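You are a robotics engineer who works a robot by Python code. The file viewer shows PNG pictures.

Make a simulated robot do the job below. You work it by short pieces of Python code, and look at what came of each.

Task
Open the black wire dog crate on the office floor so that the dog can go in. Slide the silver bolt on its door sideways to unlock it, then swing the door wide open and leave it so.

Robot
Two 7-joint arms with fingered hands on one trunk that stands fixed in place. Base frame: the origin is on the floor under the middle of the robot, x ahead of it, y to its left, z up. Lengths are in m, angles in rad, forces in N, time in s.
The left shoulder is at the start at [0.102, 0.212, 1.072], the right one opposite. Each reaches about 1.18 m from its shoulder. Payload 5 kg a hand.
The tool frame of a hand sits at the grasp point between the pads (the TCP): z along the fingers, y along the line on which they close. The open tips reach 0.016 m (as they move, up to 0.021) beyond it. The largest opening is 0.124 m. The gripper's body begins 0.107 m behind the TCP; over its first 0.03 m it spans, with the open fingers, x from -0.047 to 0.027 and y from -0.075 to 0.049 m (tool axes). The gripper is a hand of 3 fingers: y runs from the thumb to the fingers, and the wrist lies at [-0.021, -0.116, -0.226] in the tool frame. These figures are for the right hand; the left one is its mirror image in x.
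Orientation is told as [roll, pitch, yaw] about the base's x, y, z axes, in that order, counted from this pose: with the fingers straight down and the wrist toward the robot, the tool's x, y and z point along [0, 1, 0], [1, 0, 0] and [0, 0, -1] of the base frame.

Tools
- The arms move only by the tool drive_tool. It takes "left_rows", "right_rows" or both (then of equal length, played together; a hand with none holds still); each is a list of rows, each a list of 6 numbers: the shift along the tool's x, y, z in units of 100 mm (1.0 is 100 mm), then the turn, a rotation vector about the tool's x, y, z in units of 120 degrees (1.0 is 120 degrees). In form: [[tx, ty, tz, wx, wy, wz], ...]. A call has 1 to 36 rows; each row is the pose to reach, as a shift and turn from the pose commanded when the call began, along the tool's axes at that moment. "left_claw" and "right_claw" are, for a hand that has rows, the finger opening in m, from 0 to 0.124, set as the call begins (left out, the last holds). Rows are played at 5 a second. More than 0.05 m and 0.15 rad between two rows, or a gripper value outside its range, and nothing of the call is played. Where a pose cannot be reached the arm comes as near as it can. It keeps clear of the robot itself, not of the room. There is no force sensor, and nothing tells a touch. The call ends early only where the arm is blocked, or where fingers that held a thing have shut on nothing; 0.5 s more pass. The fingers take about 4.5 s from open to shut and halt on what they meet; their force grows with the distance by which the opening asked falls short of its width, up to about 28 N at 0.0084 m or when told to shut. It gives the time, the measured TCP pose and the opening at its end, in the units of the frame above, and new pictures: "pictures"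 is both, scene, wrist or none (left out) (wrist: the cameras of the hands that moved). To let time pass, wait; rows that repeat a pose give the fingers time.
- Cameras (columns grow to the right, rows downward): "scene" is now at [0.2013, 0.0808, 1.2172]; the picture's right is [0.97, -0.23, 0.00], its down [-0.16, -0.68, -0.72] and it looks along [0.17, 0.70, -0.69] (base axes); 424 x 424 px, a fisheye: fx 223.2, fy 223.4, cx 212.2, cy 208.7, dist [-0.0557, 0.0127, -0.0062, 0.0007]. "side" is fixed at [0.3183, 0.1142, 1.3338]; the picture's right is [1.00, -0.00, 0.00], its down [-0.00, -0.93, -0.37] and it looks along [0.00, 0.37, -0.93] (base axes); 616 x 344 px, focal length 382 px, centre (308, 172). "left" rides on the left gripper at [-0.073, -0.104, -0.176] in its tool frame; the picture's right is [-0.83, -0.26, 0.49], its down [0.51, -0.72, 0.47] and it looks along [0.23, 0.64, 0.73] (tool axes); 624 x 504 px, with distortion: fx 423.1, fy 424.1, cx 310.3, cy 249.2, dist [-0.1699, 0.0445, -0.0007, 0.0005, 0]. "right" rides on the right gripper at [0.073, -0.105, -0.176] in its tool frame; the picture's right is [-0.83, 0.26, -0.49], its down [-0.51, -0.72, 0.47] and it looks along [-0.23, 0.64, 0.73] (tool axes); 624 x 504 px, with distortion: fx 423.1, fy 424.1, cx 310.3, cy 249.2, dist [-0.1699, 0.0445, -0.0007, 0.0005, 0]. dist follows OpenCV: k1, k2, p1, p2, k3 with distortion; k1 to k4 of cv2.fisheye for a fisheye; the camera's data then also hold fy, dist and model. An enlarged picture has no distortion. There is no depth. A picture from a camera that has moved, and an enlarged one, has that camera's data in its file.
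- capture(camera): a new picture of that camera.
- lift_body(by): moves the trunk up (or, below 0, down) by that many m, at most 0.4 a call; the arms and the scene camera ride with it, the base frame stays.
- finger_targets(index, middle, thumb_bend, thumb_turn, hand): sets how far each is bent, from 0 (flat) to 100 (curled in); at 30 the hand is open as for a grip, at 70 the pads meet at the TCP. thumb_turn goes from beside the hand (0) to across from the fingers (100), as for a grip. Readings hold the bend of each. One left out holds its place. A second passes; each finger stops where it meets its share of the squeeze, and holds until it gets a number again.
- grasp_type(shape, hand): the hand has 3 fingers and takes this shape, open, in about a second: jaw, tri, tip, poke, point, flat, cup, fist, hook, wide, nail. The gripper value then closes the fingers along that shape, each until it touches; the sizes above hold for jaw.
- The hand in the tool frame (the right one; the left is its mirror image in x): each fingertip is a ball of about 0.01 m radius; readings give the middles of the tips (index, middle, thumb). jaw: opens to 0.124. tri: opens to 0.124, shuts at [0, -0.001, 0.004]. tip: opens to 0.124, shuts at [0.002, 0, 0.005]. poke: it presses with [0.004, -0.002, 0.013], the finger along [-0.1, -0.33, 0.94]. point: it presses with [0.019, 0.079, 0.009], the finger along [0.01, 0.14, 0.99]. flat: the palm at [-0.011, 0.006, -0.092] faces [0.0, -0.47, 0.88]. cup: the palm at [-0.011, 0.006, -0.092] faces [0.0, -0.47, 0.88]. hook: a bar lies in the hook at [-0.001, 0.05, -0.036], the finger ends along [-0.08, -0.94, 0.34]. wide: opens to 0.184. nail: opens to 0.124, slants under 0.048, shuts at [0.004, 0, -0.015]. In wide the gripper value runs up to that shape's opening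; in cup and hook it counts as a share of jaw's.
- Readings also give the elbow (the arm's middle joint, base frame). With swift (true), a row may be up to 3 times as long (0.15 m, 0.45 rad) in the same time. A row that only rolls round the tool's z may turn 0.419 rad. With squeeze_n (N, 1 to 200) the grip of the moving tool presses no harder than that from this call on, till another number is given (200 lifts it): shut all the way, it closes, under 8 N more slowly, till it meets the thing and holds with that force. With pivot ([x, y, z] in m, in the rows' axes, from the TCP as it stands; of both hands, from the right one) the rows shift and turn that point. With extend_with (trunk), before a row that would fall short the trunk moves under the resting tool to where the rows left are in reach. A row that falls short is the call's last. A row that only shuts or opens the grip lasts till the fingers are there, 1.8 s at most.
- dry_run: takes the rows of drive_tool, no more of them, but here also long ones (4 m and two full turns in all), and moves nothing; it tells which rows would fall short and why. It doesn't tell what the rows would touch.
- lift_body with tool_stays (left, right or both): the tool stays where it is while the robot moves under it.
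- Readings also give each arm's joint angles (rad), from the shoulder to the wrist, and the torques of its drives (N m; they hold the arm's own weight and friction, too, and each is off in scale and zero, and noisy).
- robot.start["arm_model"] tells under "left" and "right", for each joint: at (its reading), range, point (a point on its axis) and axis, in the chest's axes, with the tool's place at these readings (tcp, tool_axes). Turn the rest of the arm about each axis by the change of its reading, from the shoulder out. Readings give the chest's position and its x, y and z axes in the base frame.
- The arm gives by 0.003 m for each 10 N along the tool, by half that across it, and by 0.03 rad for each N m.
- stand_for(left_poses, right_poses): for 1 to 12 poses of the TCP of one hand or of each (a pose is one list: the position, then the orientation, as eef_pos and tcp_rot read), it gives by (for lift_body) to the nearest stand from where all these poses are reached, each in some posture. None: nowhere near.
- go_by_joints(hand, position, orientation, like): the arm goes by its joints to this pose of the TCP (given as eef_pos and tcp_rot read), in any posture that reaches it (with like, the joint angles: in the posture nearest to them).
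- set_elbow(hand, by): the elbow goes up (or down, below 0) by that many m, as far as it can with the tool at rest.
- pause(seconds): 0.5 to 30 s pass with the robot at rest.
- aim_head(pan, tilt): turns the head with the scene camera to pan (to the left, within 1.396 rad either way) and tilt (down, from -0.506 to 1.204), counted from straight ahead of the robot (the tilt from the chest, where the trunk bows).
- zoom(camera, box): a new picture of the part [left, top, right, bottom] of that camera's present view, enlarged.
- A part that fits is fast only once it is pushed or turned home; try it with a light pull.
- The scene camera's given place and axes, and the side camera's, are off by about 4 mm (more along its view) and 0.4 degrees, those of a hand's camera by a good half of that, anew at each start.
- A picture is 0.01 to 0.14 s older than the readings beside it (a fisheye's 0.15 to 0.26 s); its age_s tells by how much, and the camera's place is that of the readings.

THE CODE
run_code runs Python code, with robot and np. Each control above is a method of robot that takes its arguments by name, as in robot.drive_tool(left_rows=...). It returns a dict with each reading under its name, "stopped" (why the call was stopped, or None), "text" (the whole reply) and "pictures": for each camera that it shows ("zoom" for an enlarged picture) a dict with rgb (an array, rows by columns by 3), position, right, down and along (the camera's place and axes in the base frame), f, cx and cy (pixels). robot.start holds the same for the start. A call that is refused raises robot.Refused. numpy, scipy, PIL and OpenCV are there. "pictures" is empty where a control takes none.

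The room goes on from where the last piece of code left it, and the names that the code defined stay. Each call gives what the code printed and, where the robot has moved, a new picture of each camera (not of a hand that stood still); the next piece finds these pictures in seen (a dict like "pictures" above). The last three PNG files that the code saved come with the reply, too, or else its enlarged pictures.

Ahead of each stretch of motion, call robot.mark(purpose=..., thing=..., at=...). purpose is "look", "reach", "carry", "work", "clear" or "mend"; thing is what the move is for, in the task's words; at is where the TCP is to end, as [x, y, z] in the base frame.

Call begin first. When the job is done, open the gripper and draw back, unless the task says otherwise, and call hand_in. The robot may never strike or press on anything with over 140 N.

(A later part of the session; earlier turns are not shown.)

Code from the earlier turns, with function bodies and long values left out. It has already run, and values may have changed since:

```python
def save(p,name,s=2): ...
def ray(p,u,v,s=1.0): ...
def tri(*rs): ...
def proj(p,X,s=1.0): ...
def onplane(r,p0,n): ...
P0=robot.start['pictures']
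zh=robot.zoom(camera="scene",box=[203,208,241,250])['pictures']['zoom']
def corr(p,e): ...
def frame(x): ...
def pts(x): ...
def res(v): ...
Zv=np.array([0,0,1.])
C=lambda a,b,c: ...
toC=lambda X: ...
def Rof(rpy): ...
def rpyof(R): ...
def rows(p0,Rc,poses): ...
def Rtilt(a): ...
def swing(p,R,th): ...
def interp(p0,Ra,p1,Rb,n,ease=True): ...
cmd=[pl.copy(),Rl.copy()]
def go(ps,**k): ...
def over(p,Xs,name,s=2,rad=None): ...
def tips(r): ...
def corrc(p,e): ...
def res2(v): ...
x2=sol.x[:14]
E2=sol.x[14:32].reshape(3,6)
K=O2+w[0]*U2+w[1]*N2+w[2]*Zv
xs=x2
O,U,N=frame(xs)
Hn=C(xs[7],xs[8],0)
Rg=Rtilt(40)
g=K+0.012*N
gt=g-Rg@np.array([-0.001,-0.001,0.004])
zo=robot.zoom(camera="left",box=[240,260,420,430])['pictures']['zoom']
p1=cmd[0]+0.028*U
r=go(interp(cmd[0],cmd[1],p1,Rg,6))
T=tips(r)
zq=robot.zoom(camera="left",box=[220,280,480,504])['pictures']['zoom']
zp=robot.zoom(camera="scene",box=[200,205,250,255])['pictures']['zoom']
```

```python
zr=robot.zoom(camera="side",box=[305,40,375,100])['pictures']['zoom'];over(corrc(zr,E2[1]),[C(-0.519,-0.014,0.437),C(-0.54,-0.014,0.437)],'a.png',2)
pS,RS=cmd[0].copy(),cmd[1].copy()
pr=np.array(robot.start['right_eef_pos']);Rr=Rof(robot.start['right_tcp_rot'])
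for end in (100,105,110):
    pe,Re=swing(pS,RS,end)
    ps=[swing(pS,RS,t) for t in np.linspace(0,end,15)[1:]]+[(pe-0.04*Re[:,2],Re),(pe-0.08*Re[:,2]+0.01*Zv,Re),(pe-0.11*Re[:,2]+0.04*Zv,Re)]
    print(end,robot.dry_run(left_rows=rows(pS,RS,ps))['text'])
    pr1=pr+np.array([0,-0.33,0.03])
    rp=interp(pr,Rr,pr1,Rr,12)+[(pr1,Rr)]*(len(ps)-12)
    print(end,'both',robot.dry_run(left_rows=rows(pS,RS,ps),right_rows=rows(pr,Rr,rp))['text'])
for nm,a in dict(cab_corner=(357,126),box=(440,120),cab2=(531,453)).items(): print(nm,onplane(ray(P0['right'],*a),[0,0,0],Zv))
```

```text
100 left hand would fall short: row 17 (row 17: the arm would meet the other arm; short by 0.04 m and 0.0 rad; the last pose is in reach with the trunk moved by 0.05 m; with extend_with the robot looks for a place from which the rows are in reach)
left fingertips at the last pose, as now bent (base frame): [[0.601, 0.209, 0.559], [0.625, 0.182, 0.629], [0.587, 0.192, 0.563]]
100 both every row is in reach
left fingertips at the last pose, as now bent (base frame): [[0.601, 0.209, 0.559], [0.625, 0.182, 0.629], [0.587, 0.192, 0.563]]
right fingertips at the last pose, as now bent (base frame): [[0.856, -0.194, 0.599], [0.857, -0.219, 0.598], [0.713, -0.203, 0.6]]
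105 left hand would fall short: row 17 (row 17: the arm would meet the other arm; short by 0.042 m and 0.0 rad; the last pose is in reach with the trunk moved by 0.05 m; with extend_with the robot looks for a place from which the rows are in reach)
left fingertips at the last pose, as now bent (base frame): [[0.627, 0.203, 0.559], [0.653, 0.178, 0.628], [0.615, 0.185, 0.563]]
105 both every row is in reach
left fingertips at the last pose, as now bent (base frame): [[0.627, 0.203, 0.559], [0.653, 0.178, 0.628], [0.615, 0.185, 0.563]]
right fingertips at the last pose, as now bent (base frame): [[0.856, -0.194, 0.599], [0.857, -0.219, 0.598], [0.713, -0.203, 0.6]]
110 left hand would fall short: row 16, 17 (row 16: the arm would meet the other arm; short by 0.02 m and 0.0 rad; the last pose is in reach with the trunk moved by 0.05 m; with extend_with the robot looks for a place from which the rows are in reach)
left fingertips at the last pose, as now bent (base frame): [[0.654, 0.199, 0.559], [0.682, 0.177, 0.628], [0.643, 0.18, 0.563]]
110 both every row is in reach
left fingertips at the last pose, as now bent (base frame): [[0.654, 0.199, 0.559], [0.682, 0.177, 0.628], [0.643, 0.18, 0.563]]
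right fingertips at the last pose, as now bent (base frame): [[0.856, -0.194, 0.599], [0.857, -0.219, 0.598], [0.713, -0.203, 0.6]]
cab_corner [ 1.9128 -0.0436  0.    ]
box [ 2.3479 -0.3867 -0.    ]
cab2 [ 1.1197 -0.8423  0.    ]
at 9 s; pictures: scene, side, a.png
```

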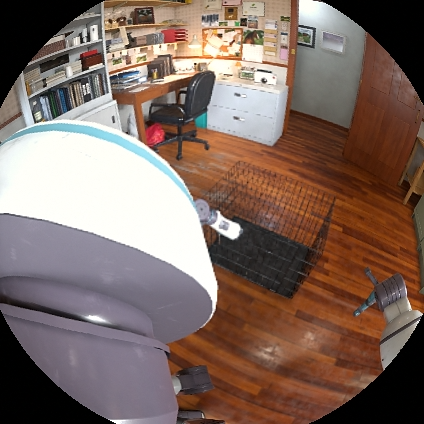

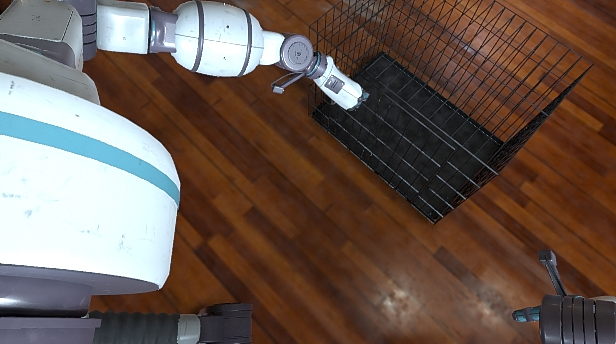

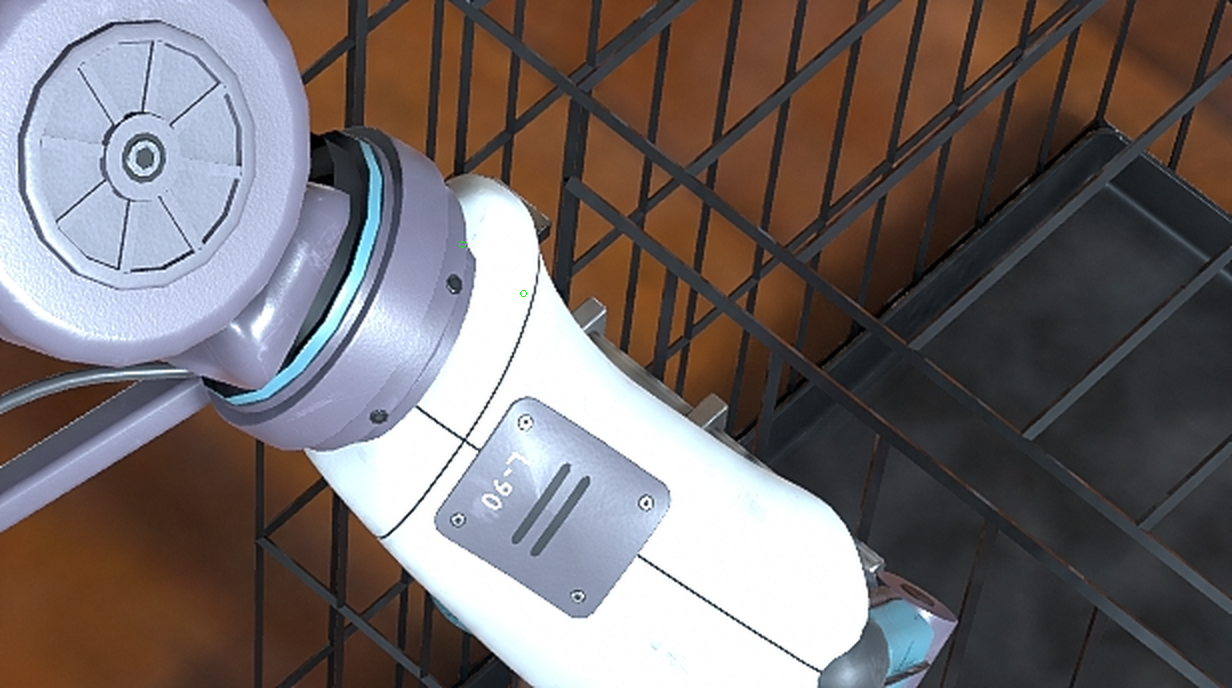

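```python
pe,Re=swing(pS,RS,105)
robot.mark(purpose="work",thing="crate door",at=[float(v) for v in pe])
r=go([swing(pS,RS,t) for t in (0.8,2.0)])
zq=robot.zoom(camera="left",box=[220,280,480,504])['pictures']['zoom'];save(zq,'a.png',2)
zr=robot.zoom(camera="side",box=[305,40,375,100])['pictures']['zoom'];over(corrc(zr,E2[1]),[swing(C(-0.513,xs[8],xs[9]),RS,t)[0] for t in(0,2)],'b.png',2)
```

```text
clock: 9.6
left_eef_pos: [0.4455, 0.6864, 0.4406]
left_tcp_rot: [0.697, -0.006, -0.752]
left_opening: 0.0039
left_shape: tip
left_bend: [70.0, 100.0, 66.0, 100.0]
left_fingertips: [[-0.0055, 0.0069, 0.0047], [0.013, -0.0016, -0.0713], [-0.0011, -0.0145, 0.0029]]
left_joint angles: [-0.222, 0.897, 0.349, 1.693, 1.761, -0.213, -1.801]
left_joint torques: [-2.41, 21.94, 15.06, 7.09, 0.34, 0.77, -0.07]
left_elbow: [-0.0977, 0.594, 0.8554]
right_eef_pos: [0.7849, 0.1279, 0.5727]
right_tcp_rot: [-0.001, 0.0, 0.001]
right_opening: 0.1238
right_shape: jaw
right_bend: [30.0, 30.0, 30.0, 97.0]
right_fingertips: [[0.009, 0.0703, 0.004], [-0.016, 0.073, 0.0048], [-0.0004, -0.0715, 0.0015]]
right_joint angles: [1.726, 0.276, -1.52, 1.559, -2.677, 1.332, -1.744]
right_joint torques: [38.53, -2.1, 14.93, 2.57, -1.42, 0.13, 0.38]
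right_elbow: [0.5183, -0.3054, 0.8518]
left joints allow a turn about the tool's z of: [3.491, -2.443]
trunk travel left (down, up): [-0.261, 0.303]
chest position: [0.0863, 0.0003, 1.0844]
chest axes: [[0.8002, 0.0, -0.5997], [0.0, 1.0, 0.0], [0.5997, 0.0, 0.8002]]
head pan, tilt: [1.335, 0.768]
stopped None cmd [0.4449 0.688  0.441 ] [ 0.6981  0.     -0.7492]
at 10 s; pictures: scene, left, side, a.png, b.png
```

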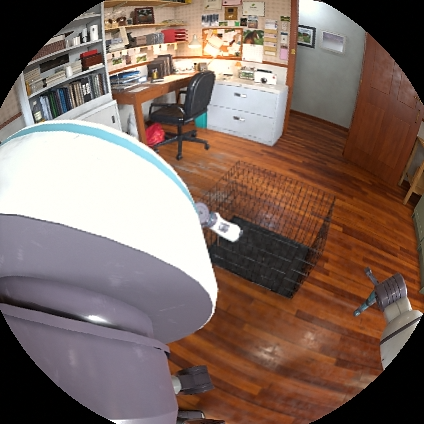

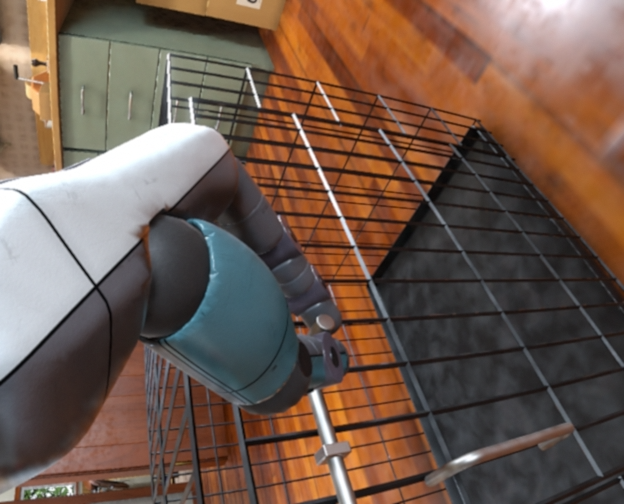

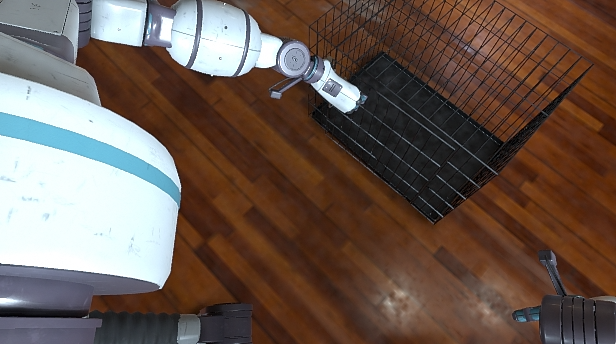

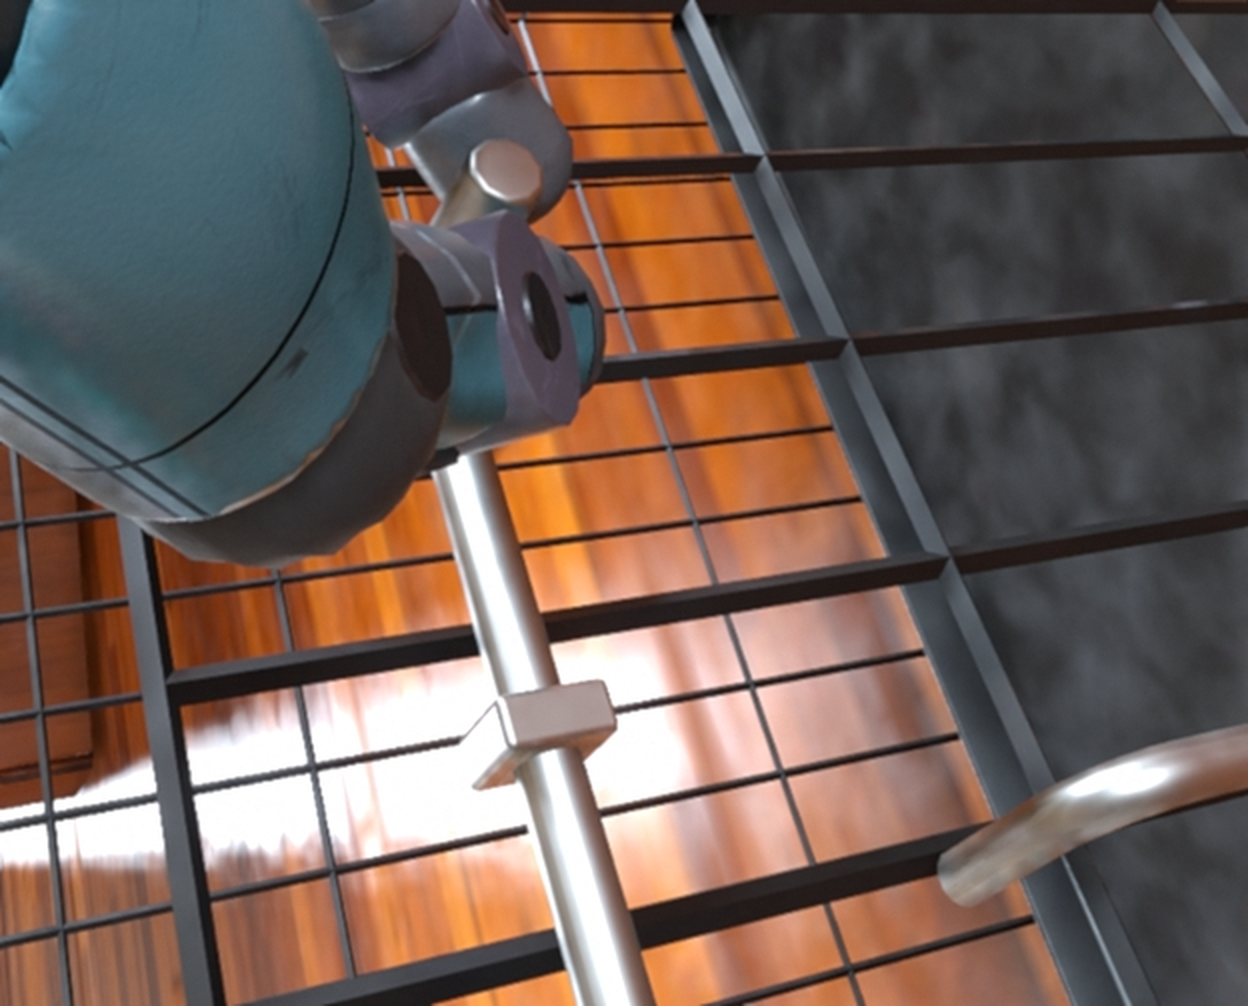

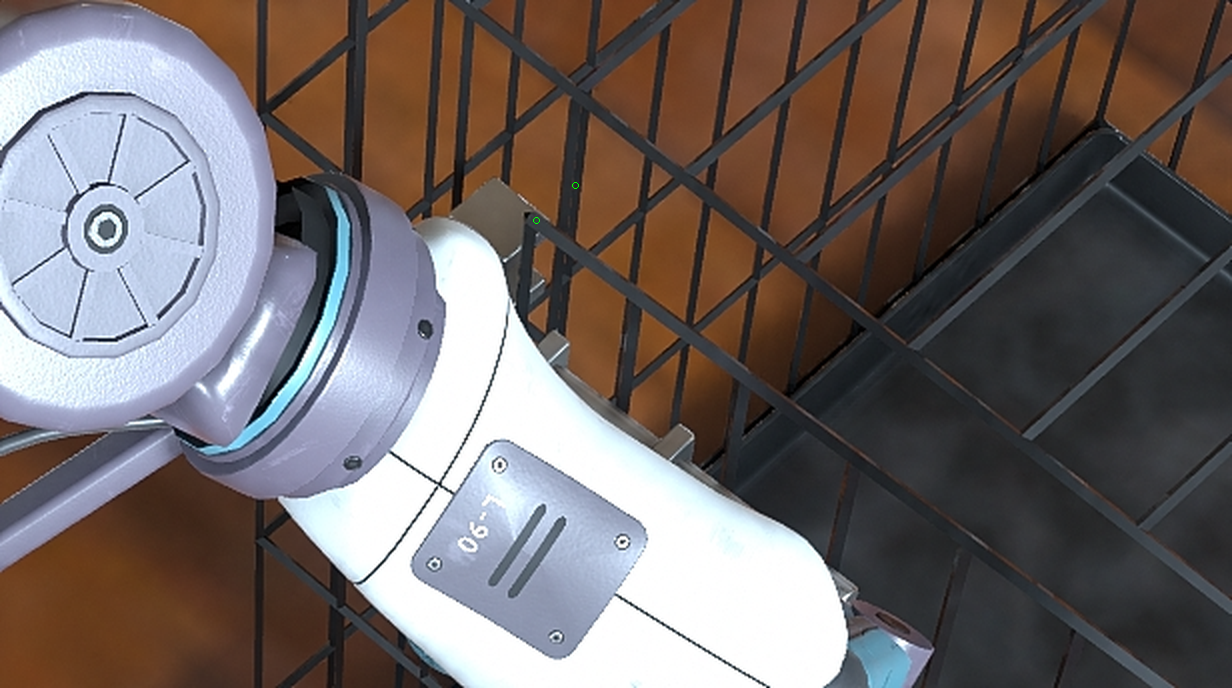

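```python
pr1=pr+np.array([0.10,-0.15,0.12])
pe,Re=swing(pS,RS,110)
ps=[swing(pS,RS,t) for t in np.linspace(2,110,15)[1:]]+[(pe-0.04*Re[:,2],Re),(pe-0.08*Re[:,2]+0.01*Zv,Re),(pe-0.13*Re[:,2]+0.02*Zv,Re)]
rp=interp(pr,Rr,pr1,Rr,10)+[(pr1,Rr)]*(len(ps)-10)
t=robot.dry_run(left_rows=rows(cmd[0],cmd[1],ps),right_rows=rows(pr,Rr,rp))['text'];print(t)
if t.startswith('every row'):
    n=22;tt=np.arange(1,n+1)/n;tt=0.5*tt+0.5*(3*tt**2-2*tt**3)
    ps=[swing(pS,RS,2+86*t) for t in tt]
    rp=interp(pr,Rr,pr1,Rr,n)
    r=go(ps,right_rows=rows(pr,Rr,rp))
    zs=robot.zoom(camera="side",box=[290,100,560,344])['pictures']['zoom'];over(corrc(zs,E2[1]),[swing(C(-0.513,xs[8],xs[9]),RS,88)[0],Hn+xs[9]*Zv,C(0,0,xs[5]),C(0,0,0),C(-xs[3],0,0)],'a.png',2)
    zq=robot.zoom(camera="left",box=[220,280,480,504])['pictures']['zoom'];save(zq,'b.png',2)
```

```text
every row is in reach
left fingertips at the last pose, as now bent (base frame): [[0.666, 0.194, 0.554], [0.694, 0.171, 0.624], [0.655, 0.175, 0.558]]
right fingertips at the last pose, as now bent (base frame): [[0.956, -0.014, 0.689], [0.957, -0.039, 0.688], [0.813, -0.023, 0.691]]
clock: 14.9
left_eef_pos: [0.4863, 0.2795, 0.4365]
left_tcp_rot: [0.701, -0.001, 0.748]
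left_opening: 0.0026
left_shape: tip
left_bend: [71.0, 100.0, 67.0, 100.0]
left_fingertips: [[-0.0042, 0.0055, 0.0058], [0.013, -0.0016, -0.0713], [-0.0044, -0.0136, 0.003]]
left_joint angles: [0.524, 0.147, -0.353, 1.878, 2.311, 1.871, -2.471]
left_joint torques: [16.58, 1.52, 2.46, 18.86, -3.27, 0.03, -0.15]
left_elbow: [0.0793, 0.2694, 0.5938]
right_eef_pos: [0.8845, -0.022, 0.6927]
right_tcp_rot: [-0.001, 0.0, 0.001]
right_opening: 0.1238
right_shape: jaw
right_bend: [30.0, 30.0, 30.0, 97.0]
right_fingertips: [[0.009, 0.0703, 0.004], [-0.016, 0.073, 0.0048], [-0.0004, -0.0715, 0.0015]]
right_joint angles: [1.883, 0.499, -1.419, 1.566, -2.442, 1.253, -1.998]
right_joint torques: [40.45, 1.98, 16.7, 0.73, -1.37, -0.36, 0.6]
right_elbow: [0.5159, -0.4062, 0.9359]
left joints allow a turn about the tool's z of: [0.698, -0.524]
right joints allow a turn about the tool's z of: [2.618, -0.698]
trunk travel left (down, up): [-0.261, 0.303]
chest position: [0.0871, -0.0013, 1.0847]
chest axes: [[0.7997, -0.0003, -0.6004], [0.0, 1.0, -0.0004], [0.6004, 0.0003, 0.7997]]
head pan, tilt: [1.335, 0.768]
stopped None cmd [0.4876 0.2807 0.441 ] [0.6981 0.     0.7518]
at 15 s; pictures: scene, right, left, side, a.png, b.png
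```

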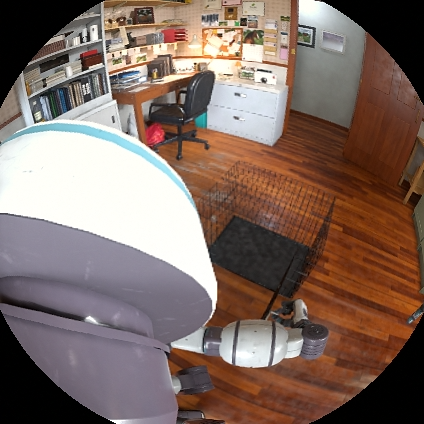

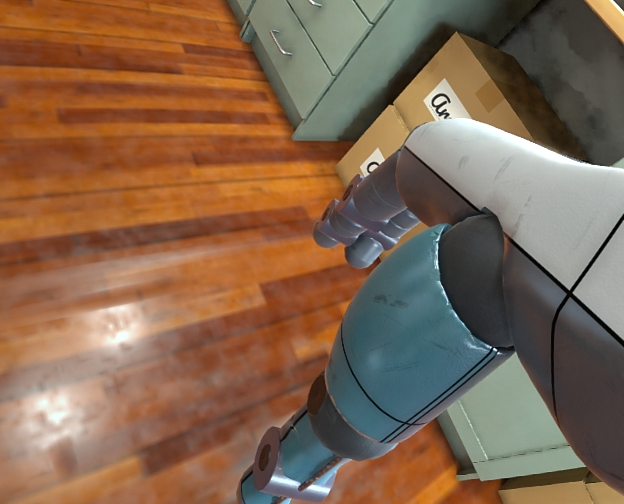

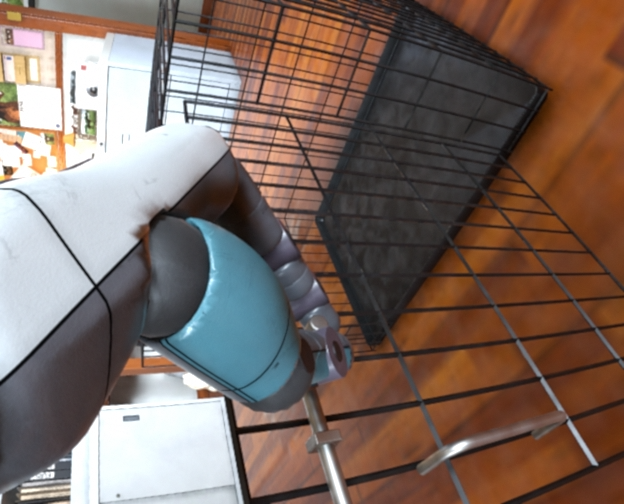

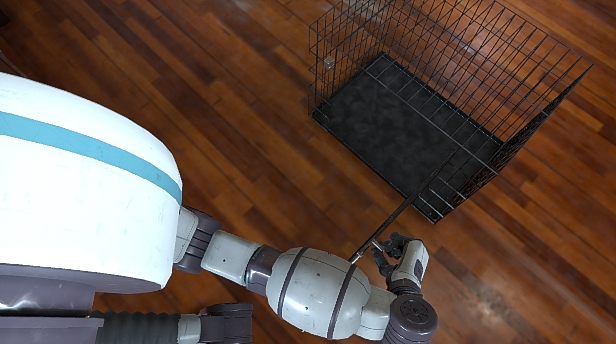

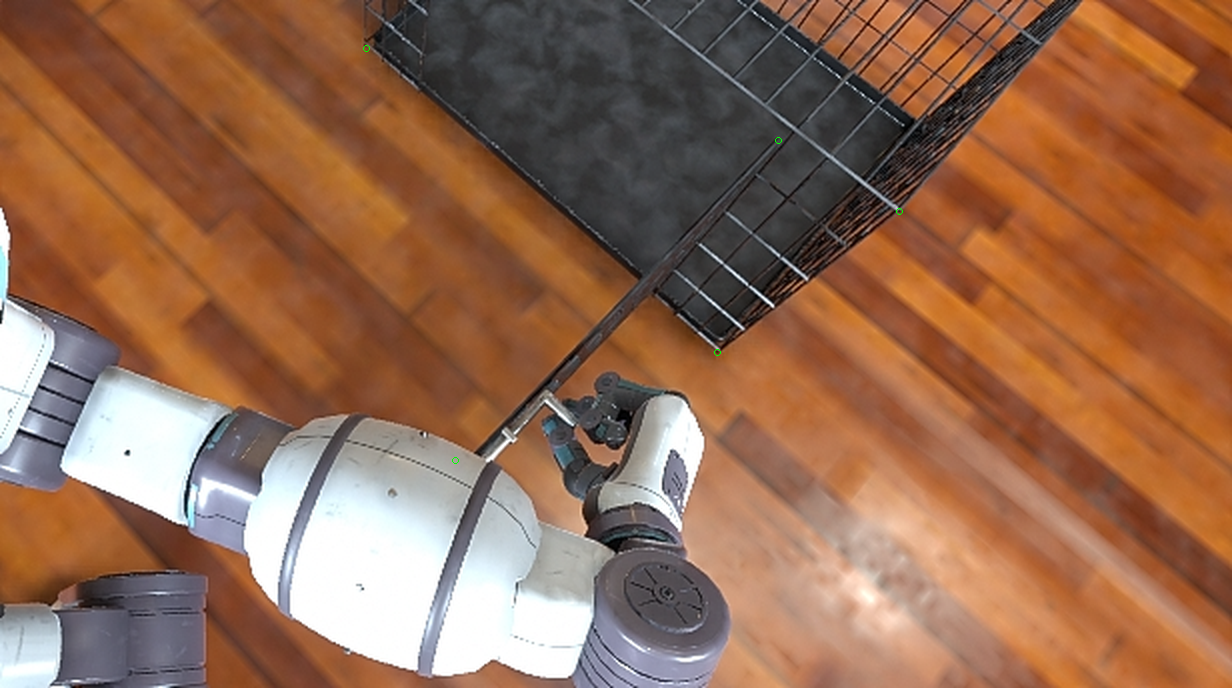

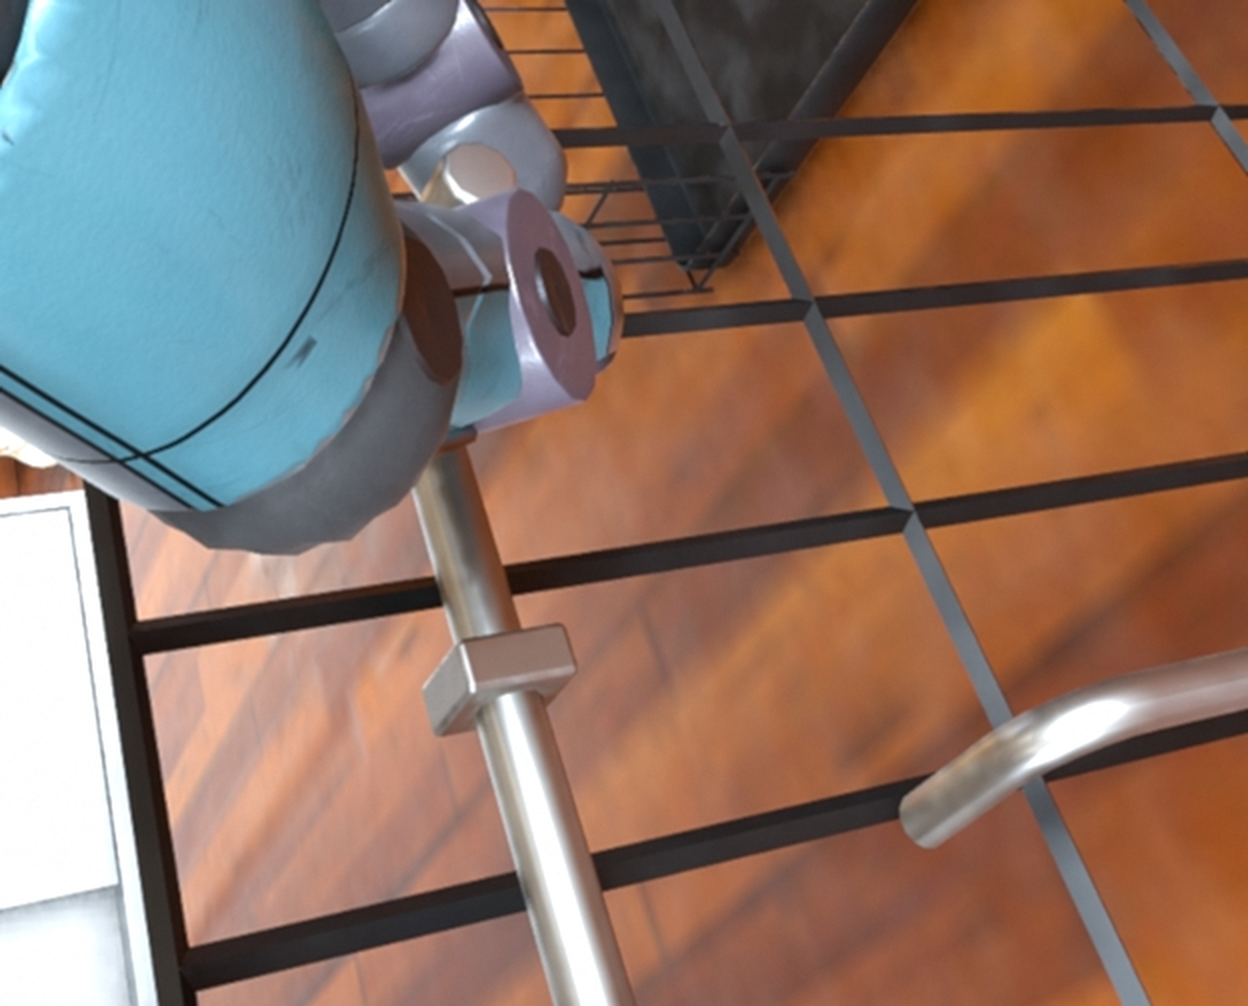

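```python
ps=[]
for t,dz in zip((90,93,96,98.5,100),(0.0015,0.003,0.0035,0.0035,0.0035)):
    p,R=swing(pS,RS,t);ps.append((p+dz*Zv,R))
t=robot.dry_run(left_rows=rows(cmd[0],cmd[1],ps))['text'];print(t)
if t.startswith('every row'):
    robot.mark(purpose="work",thing="crate door",at=[float(v) for v in ps[-1][0]])
    r=go(ps)
    zs=robot.zoom(camera="side",box=[290,100,560,344])['pictures']['zoom'];over(corrc(zs,E2[1]),[swing(C(-0.513,xs[8],xs[9]),RS,100)[0],swing(C(-0.35,xs[8],xs[9]),RS,100)[0],Hn+xs[9]*Zv,C(0,0,xs[5]),C(0,0,0),C(-xs[3],0,0)],'a.png',2)
    zq=robot.zoom(camera="left",box=[220,280,480,504])['pictures']['zoom'];save(zq,'b.png',2)
```

```text
every row is in reach
left fingertips at the last pose, as now bent (base frame): [[0.541, 0.249, 0.439], [0.567, 0.222, 0.508], [0.532, 0.233, 0.44]]
clock: 16.3
left_eef_pos: [0.5377, 0.245, 0.4395]
left_tcp_rot: [0.703, 0.0, 0.962]
left_opening: 0.0009
left_shape: tip
left_bend: [70.0, 100.0, 68.0, 100.0]
left_fingertips: [[-0.0042, 0.0055, 0.0058], [0.013, -0.0016, -0.0713], [-0.0032, -0.0141, 0.0035]]
left_joint angles: [0.684, 0.017, -0.304, 1.689, 2.25, 1.984, -2.395]
left_joint torques: [27.09, -4.43, -0.45, 21.11, -3.43, -0.17, -0.12]
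left_elbow: [0.1562, 0.2071, 0.5961]
right_eef_pos: [0.8841, -0.0245, 0.6916]
right_tcp_rot: [-0.003, 0.0, 0.001]
right_opening: 0.1238
right_shape: jaw
right_bend: [30.0, 30.0, 30.0, 97.0]
right_fingertips: [[0.009, 0.0703, 0.004], [-0.016, 0.073, 0.0048], [-0.0004, -0.0715, 0.0015]]
right_joint angles: [1.883, 0.501, -1.419, 1.566, -2.442, 1.251, -1.998]
right_joint torques: [40.84, 0.74, 16.83, 1.02, -1.26, -0.35, 0.29]
right_elbow: [0.518, -0.4113, 0.9336]
left joints allow a turn about the tool's z of: [0.873, -0.873]
trunk travel left (down, up): [-0.261, 0.303]
chest position: [0.0875, -0.0011, 1.0847]
chest axes: [[0.7995, -0.0004, -0.6006], [0.0, 1.0, -0.0006], [0.6006, 0.0004, 0.7995]]
head pan, tilt: [1.335, 0.768]
stopped None cmd [0.539  0.2447 0.4445] [0.6981 0.     0.9612]
at 16 s; pictures: scene, left, side, a.png, b.png
```

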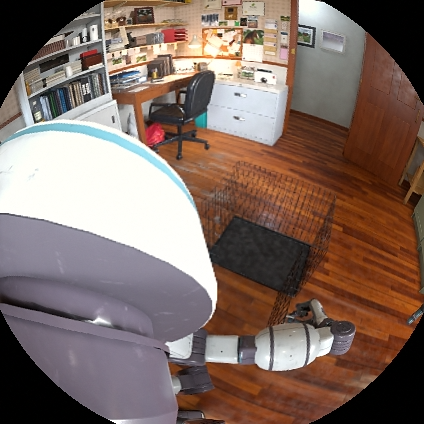

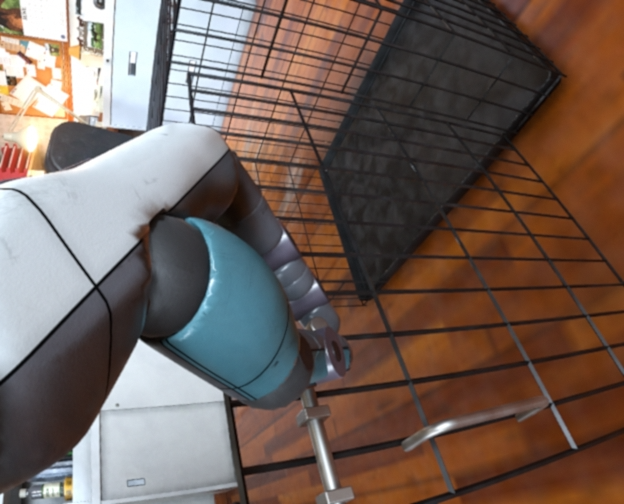

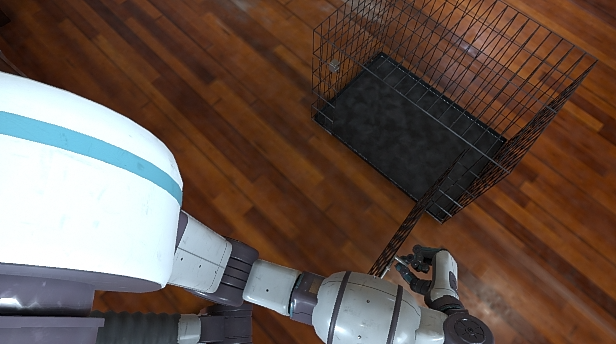

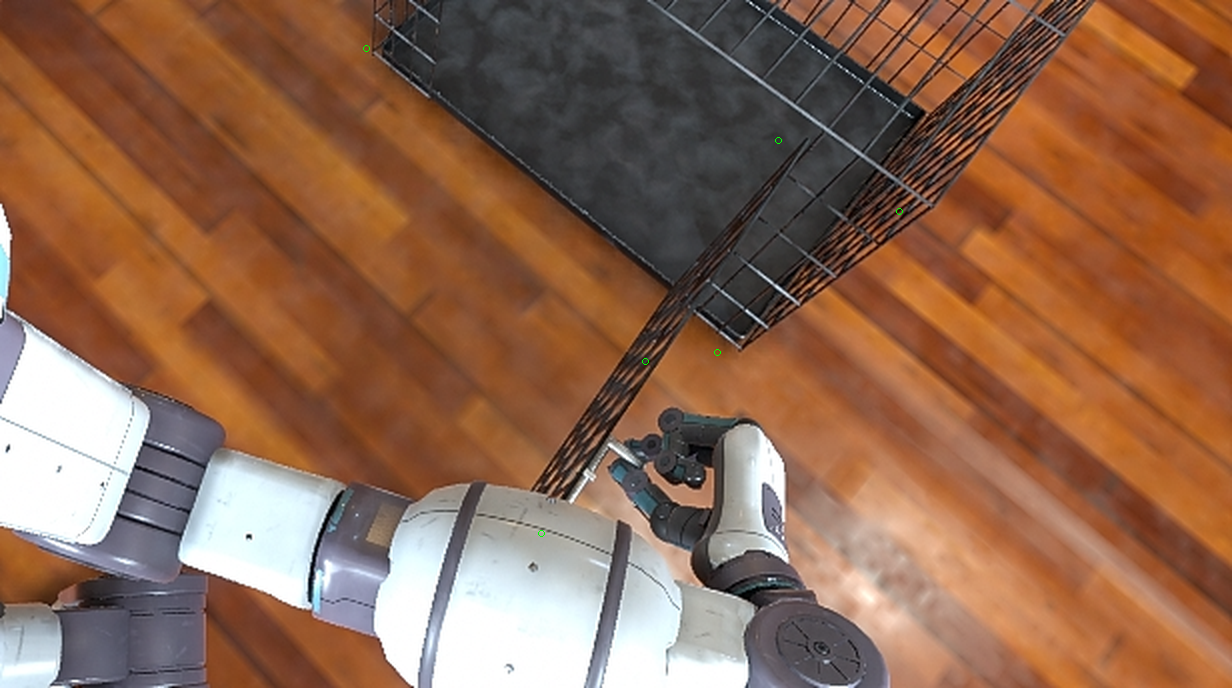

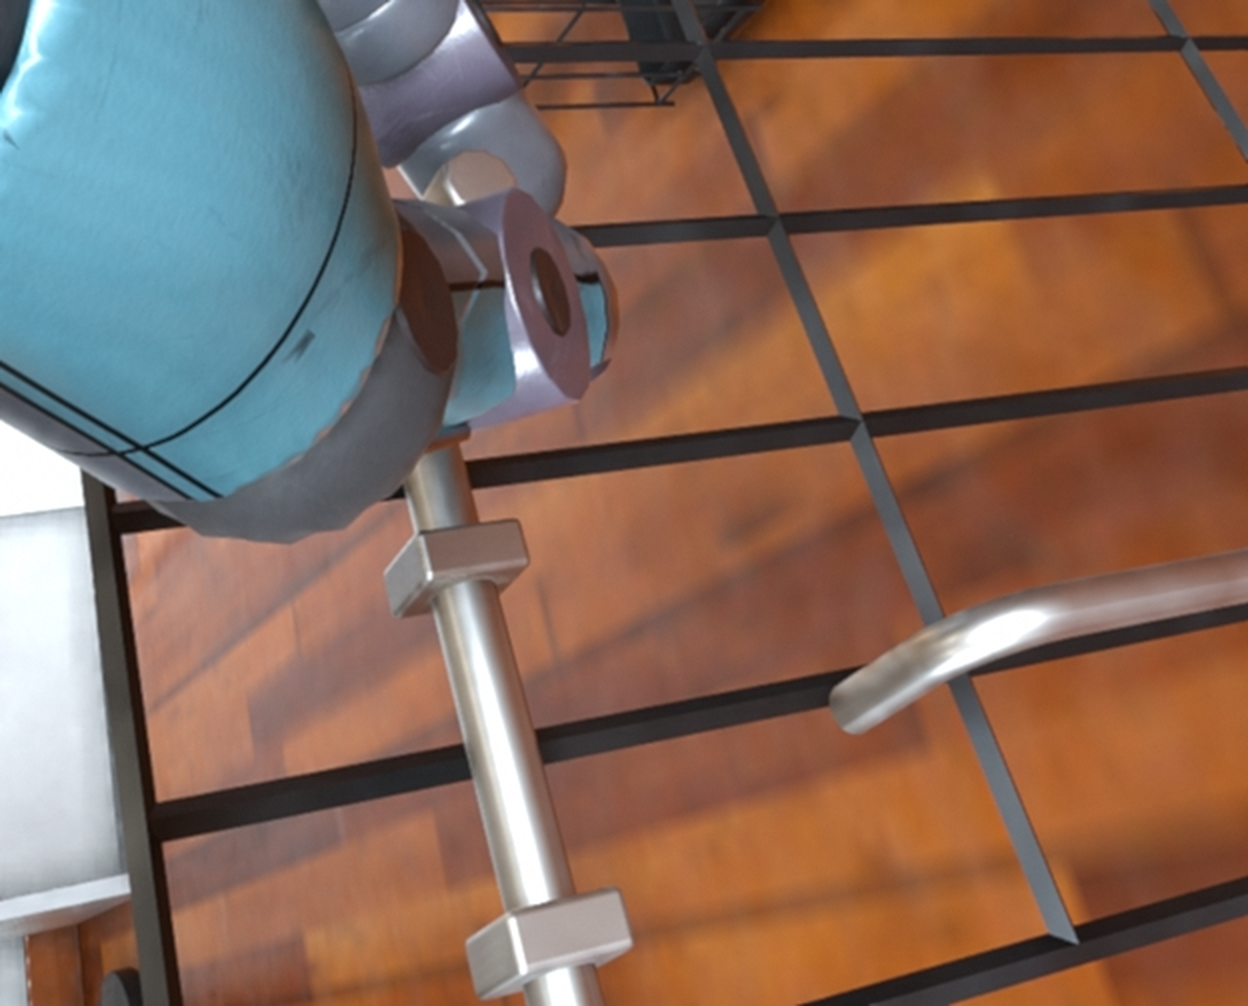

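```python
zt=robot.zoom(camera="side",box=[290,0,610,240])['pictures']['zoom'];save(zt,'a.png',2.5)
q=corrc(zs,E2[1])
def fl(p,u,v,z,s=2):return onplane(ray(p,u,v,s),[0,0,z],Zv)
a=fl(q,741,349,0);b=fl(q,374,55,0);c=fl(q,933,207,xs[5]);h=fl(q,808,139,xs[9]);d=fl(q,566,494,xs[9])
print('FR0',a,a-C(0,0,0));print('FL0',b,b-C(-xs[3],0,0));print('FRT',c,c-C(0,0,xs[5]));print('hinge',h,h-Hn)
ang=lambda v:np.degrees(np.arctan2(v[1],v[0]))
print('yaw',ang(a-b),'was',np.degrees(xs[2]),'door',(ang(d-h)-ang(b-a))%360)
```

```text
FR0 [ 0.798   0.4373 -0.    ] [ 0.0307  0.0045 -0.    ]
FL0 [0.3372 0.8616 0.    ] [ 0.0111 -0.0113  0.    ]
FRT [0.796  0.4365 0.4969] [0.0287 0.0037 0.    ]
hinge [0.7106 0.509  0.4763] [0.026  0.0017 0.4763]
yaw -42.64093745079993 was -44.92618580804932 door 94.76137662873577
at 16 s; pictures: a.png
```

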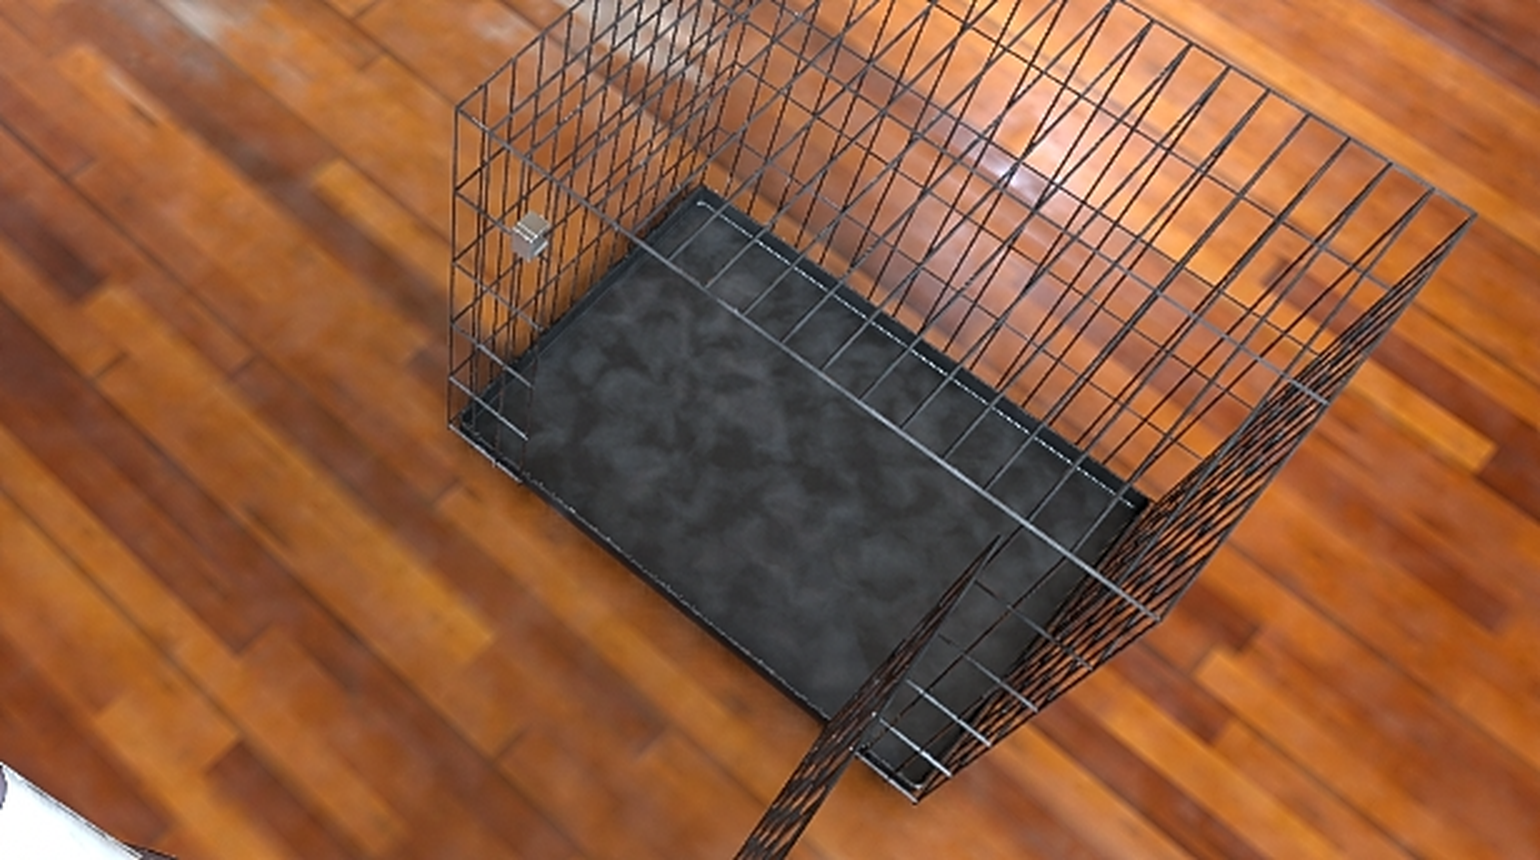

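```python
pe,Re=cmd[0].copy(),cmd[1].copy()
pf=pe-0.11*Re[:,2]+0.06*Zv
ps=interp(pe,Re,pf,Re,8)
t=robot.dry_run(left_rows=rows(pe,Re,ps))['text'];print(t)
if t.startswith('every row'):
    robot.mark(purpose="clear",thing="crate door",at=[float(v) for v in pf])
    r=go([(pe,Re)],left_claw=0.035)
    if r['left_opening']>0.025:
        r=go(ps,left_claw=0.08)
    zs=robot.zoom(camera="side",box=[290,100,560,344])['pictures']['zoom'];over(corrc(zs,E2[1]),[a,b,c,h,d],'a.png',2)
```

```text
every row is in reach
left fingertips at the last pose, as now bent (base frame): [[0.6, 0.208, 0.583], [0.625, 0.182, 0.652], [0.589, 0.192, 0.585]]
clock: 18.0
left_eef_pos: [0.5404, 0.2452, 0.4454]
left_tcp_rot: [0.7, 0.0, 0.961]
left_opening: 0.0348
left_shape: tip
left_bend: [58.0, 94.0, 59.0, 100.0]
left_fingertips: [[-0.0001, 0.0277, 0.0054], [0.0116, -0.0063, -0.0588], [-0.0001, -0.0281, 0.0037]]
left_joint angles: [0.688, 0.016, -0.304, 1.695, 2.248, 1.99, -2.4]
left_joint torques: [17.8, -3.27, 0.78, 14.96, -1.34, 0.06, 0.06]
left_elbow: [0.1572, 0.2104, 0.5969]
right_eef_pos: [0.885, -0.024, 0.6925]
right_tcp_rot: [-0.001, 0.0, 0.001]
right_opening: 0.1238
right_shape: jaw
right_bend: [30.0, 30.0, 30.0, 97.0]
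right_fingertips: [[0.009, 0.0703, 0.004], [-0.016, 0.073, 0.0048], [-0.0004, -0.0715, 0.0015]]
right_joint angles: [1.881, 0.499, -1.419, 1.566, -2.442, 1.253, -1.998]
right_joint torques: [41.25, 1.33, 16.85, 1.5, -1.23, -0.43, 0.26]
right_elbow: [0.518, -0.4113, 0.9336]
left joints allow a turn about the tool's z of: [0.873, -0.873]
trunk travel left (down, up): [-0.261, 0.303]
chest position: [0.0866, -0.0017, 1.0848]
chest axes: [[0.8, 0.0, -0.6], [0.0, 1.0, 0.0], [0.6, 0.0, 0.8]]
head pan, tilt: [1.335, 0.768]
stopped None cmd [0.539  0.2447 0.4445] [0.6981 0.     0.9612]
clock: 20.1
left_eef_pos: [0.5963, 0.2031, 0.5887]
left_tcp_rot: [0.7, 0.0, 0.961]
left_opening: 0.0793
left_shape: tip
left_bend: [44.0, 93.0, 45.0, 100.0]
left_fingertips: [[0.0, 0.049, 0.0049], [0.0117, -0.0046, -0.0562], [-0.0001, -0.0509, 0.0038]]
left_joint angles: [0.836, -0.222, -0.182, 1.778, 1.927, 2.011, -2.745]
left_joint torques: [23.22, -10.07, -3.64, 14.19, -1.3, -0.31, -0.02]
left_elbow: [0.2254, 0.1032, 0.6218]
right_eef_pos: [0.8849, -0.0242, 0.6927]
right_tcp_rot: [-0.001, 0.0, 0.001]
right_opening: 0.1238
right_shape: jaw
right_bend: [30.0, 30.0, 30.0, 97.0]
right_fingertips: [[0.009, 0.0703, 0.004], [-0.016, 0.073, 0.0048], [-0.0004, -0.0715, 0.0015]]
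right_joint angles: [1.881, 0.499, -1.419, 1.564, -2.442, 1.251, -1.998]
right_joint torques: [40.84, 2.17, 16.69, 0.81, -1.28, -0.37, 0.43]
right_elbow: [0.518, -0.4113, 0.9336]
left joints allow a turn about the tool's z of: [0.349, -0.524]
trunk travel left (down, up): [-0.261, 0.303]
chest position: [0.0866, 0.0003, 1.0843]
chest axes: [[0.8003, -0.0001, -0.5996], [0.0, 1.0, -0.0001], [0.5996, 0.0, 0.8003]]
head pan, tilt: [1.335, 0.768]
stopped None cmd [0.597  0.2043 0.5887] [0.6981 0.     0.9612]
at 20 s; pictures: scene, left, side, a.png
```

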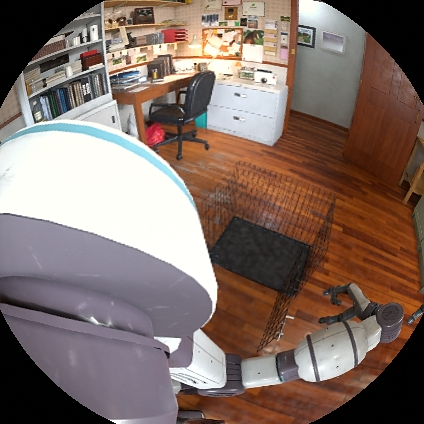

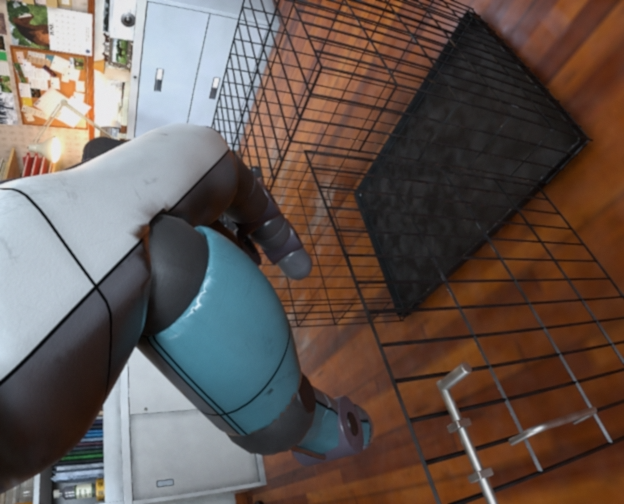

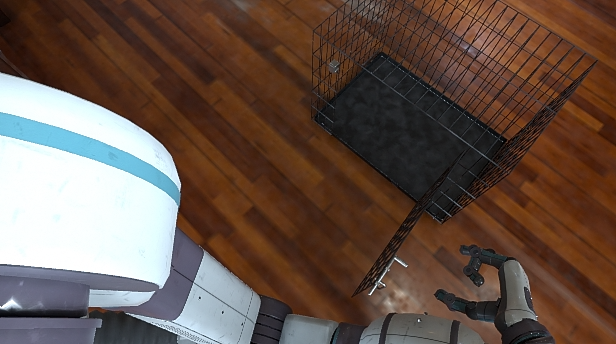

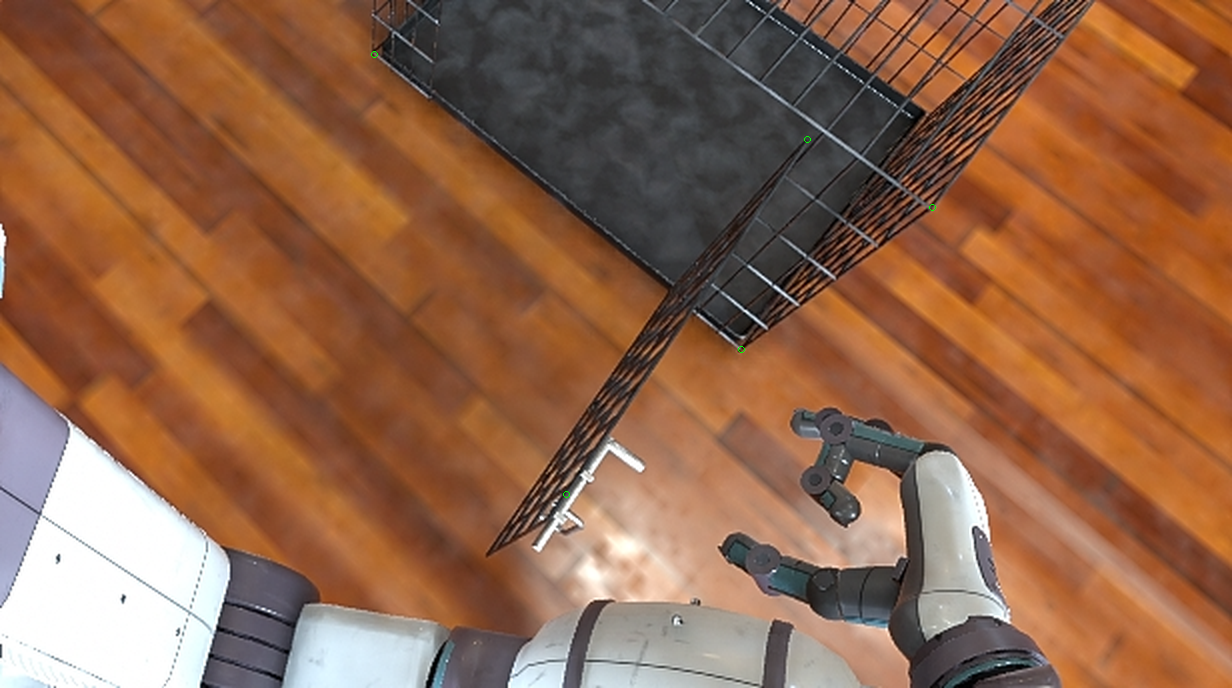

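```python
zu=robot.zoom(camera="side",box=[345,245,425,305])['pictures']['zoom'];save(zu,'a.png',2)
zv=robot.zoom(camera="left",box=[380,340,580,504])['pictures']['zoom'];save(zv,'b.png',2)
zw=robot.zoom(camera="left",box=[260,110,460,274])['pictures']['zoom'];save(zw,'c.png',2)
```

```text
at 20 s; pictures: a.png, b.png, c.png
```

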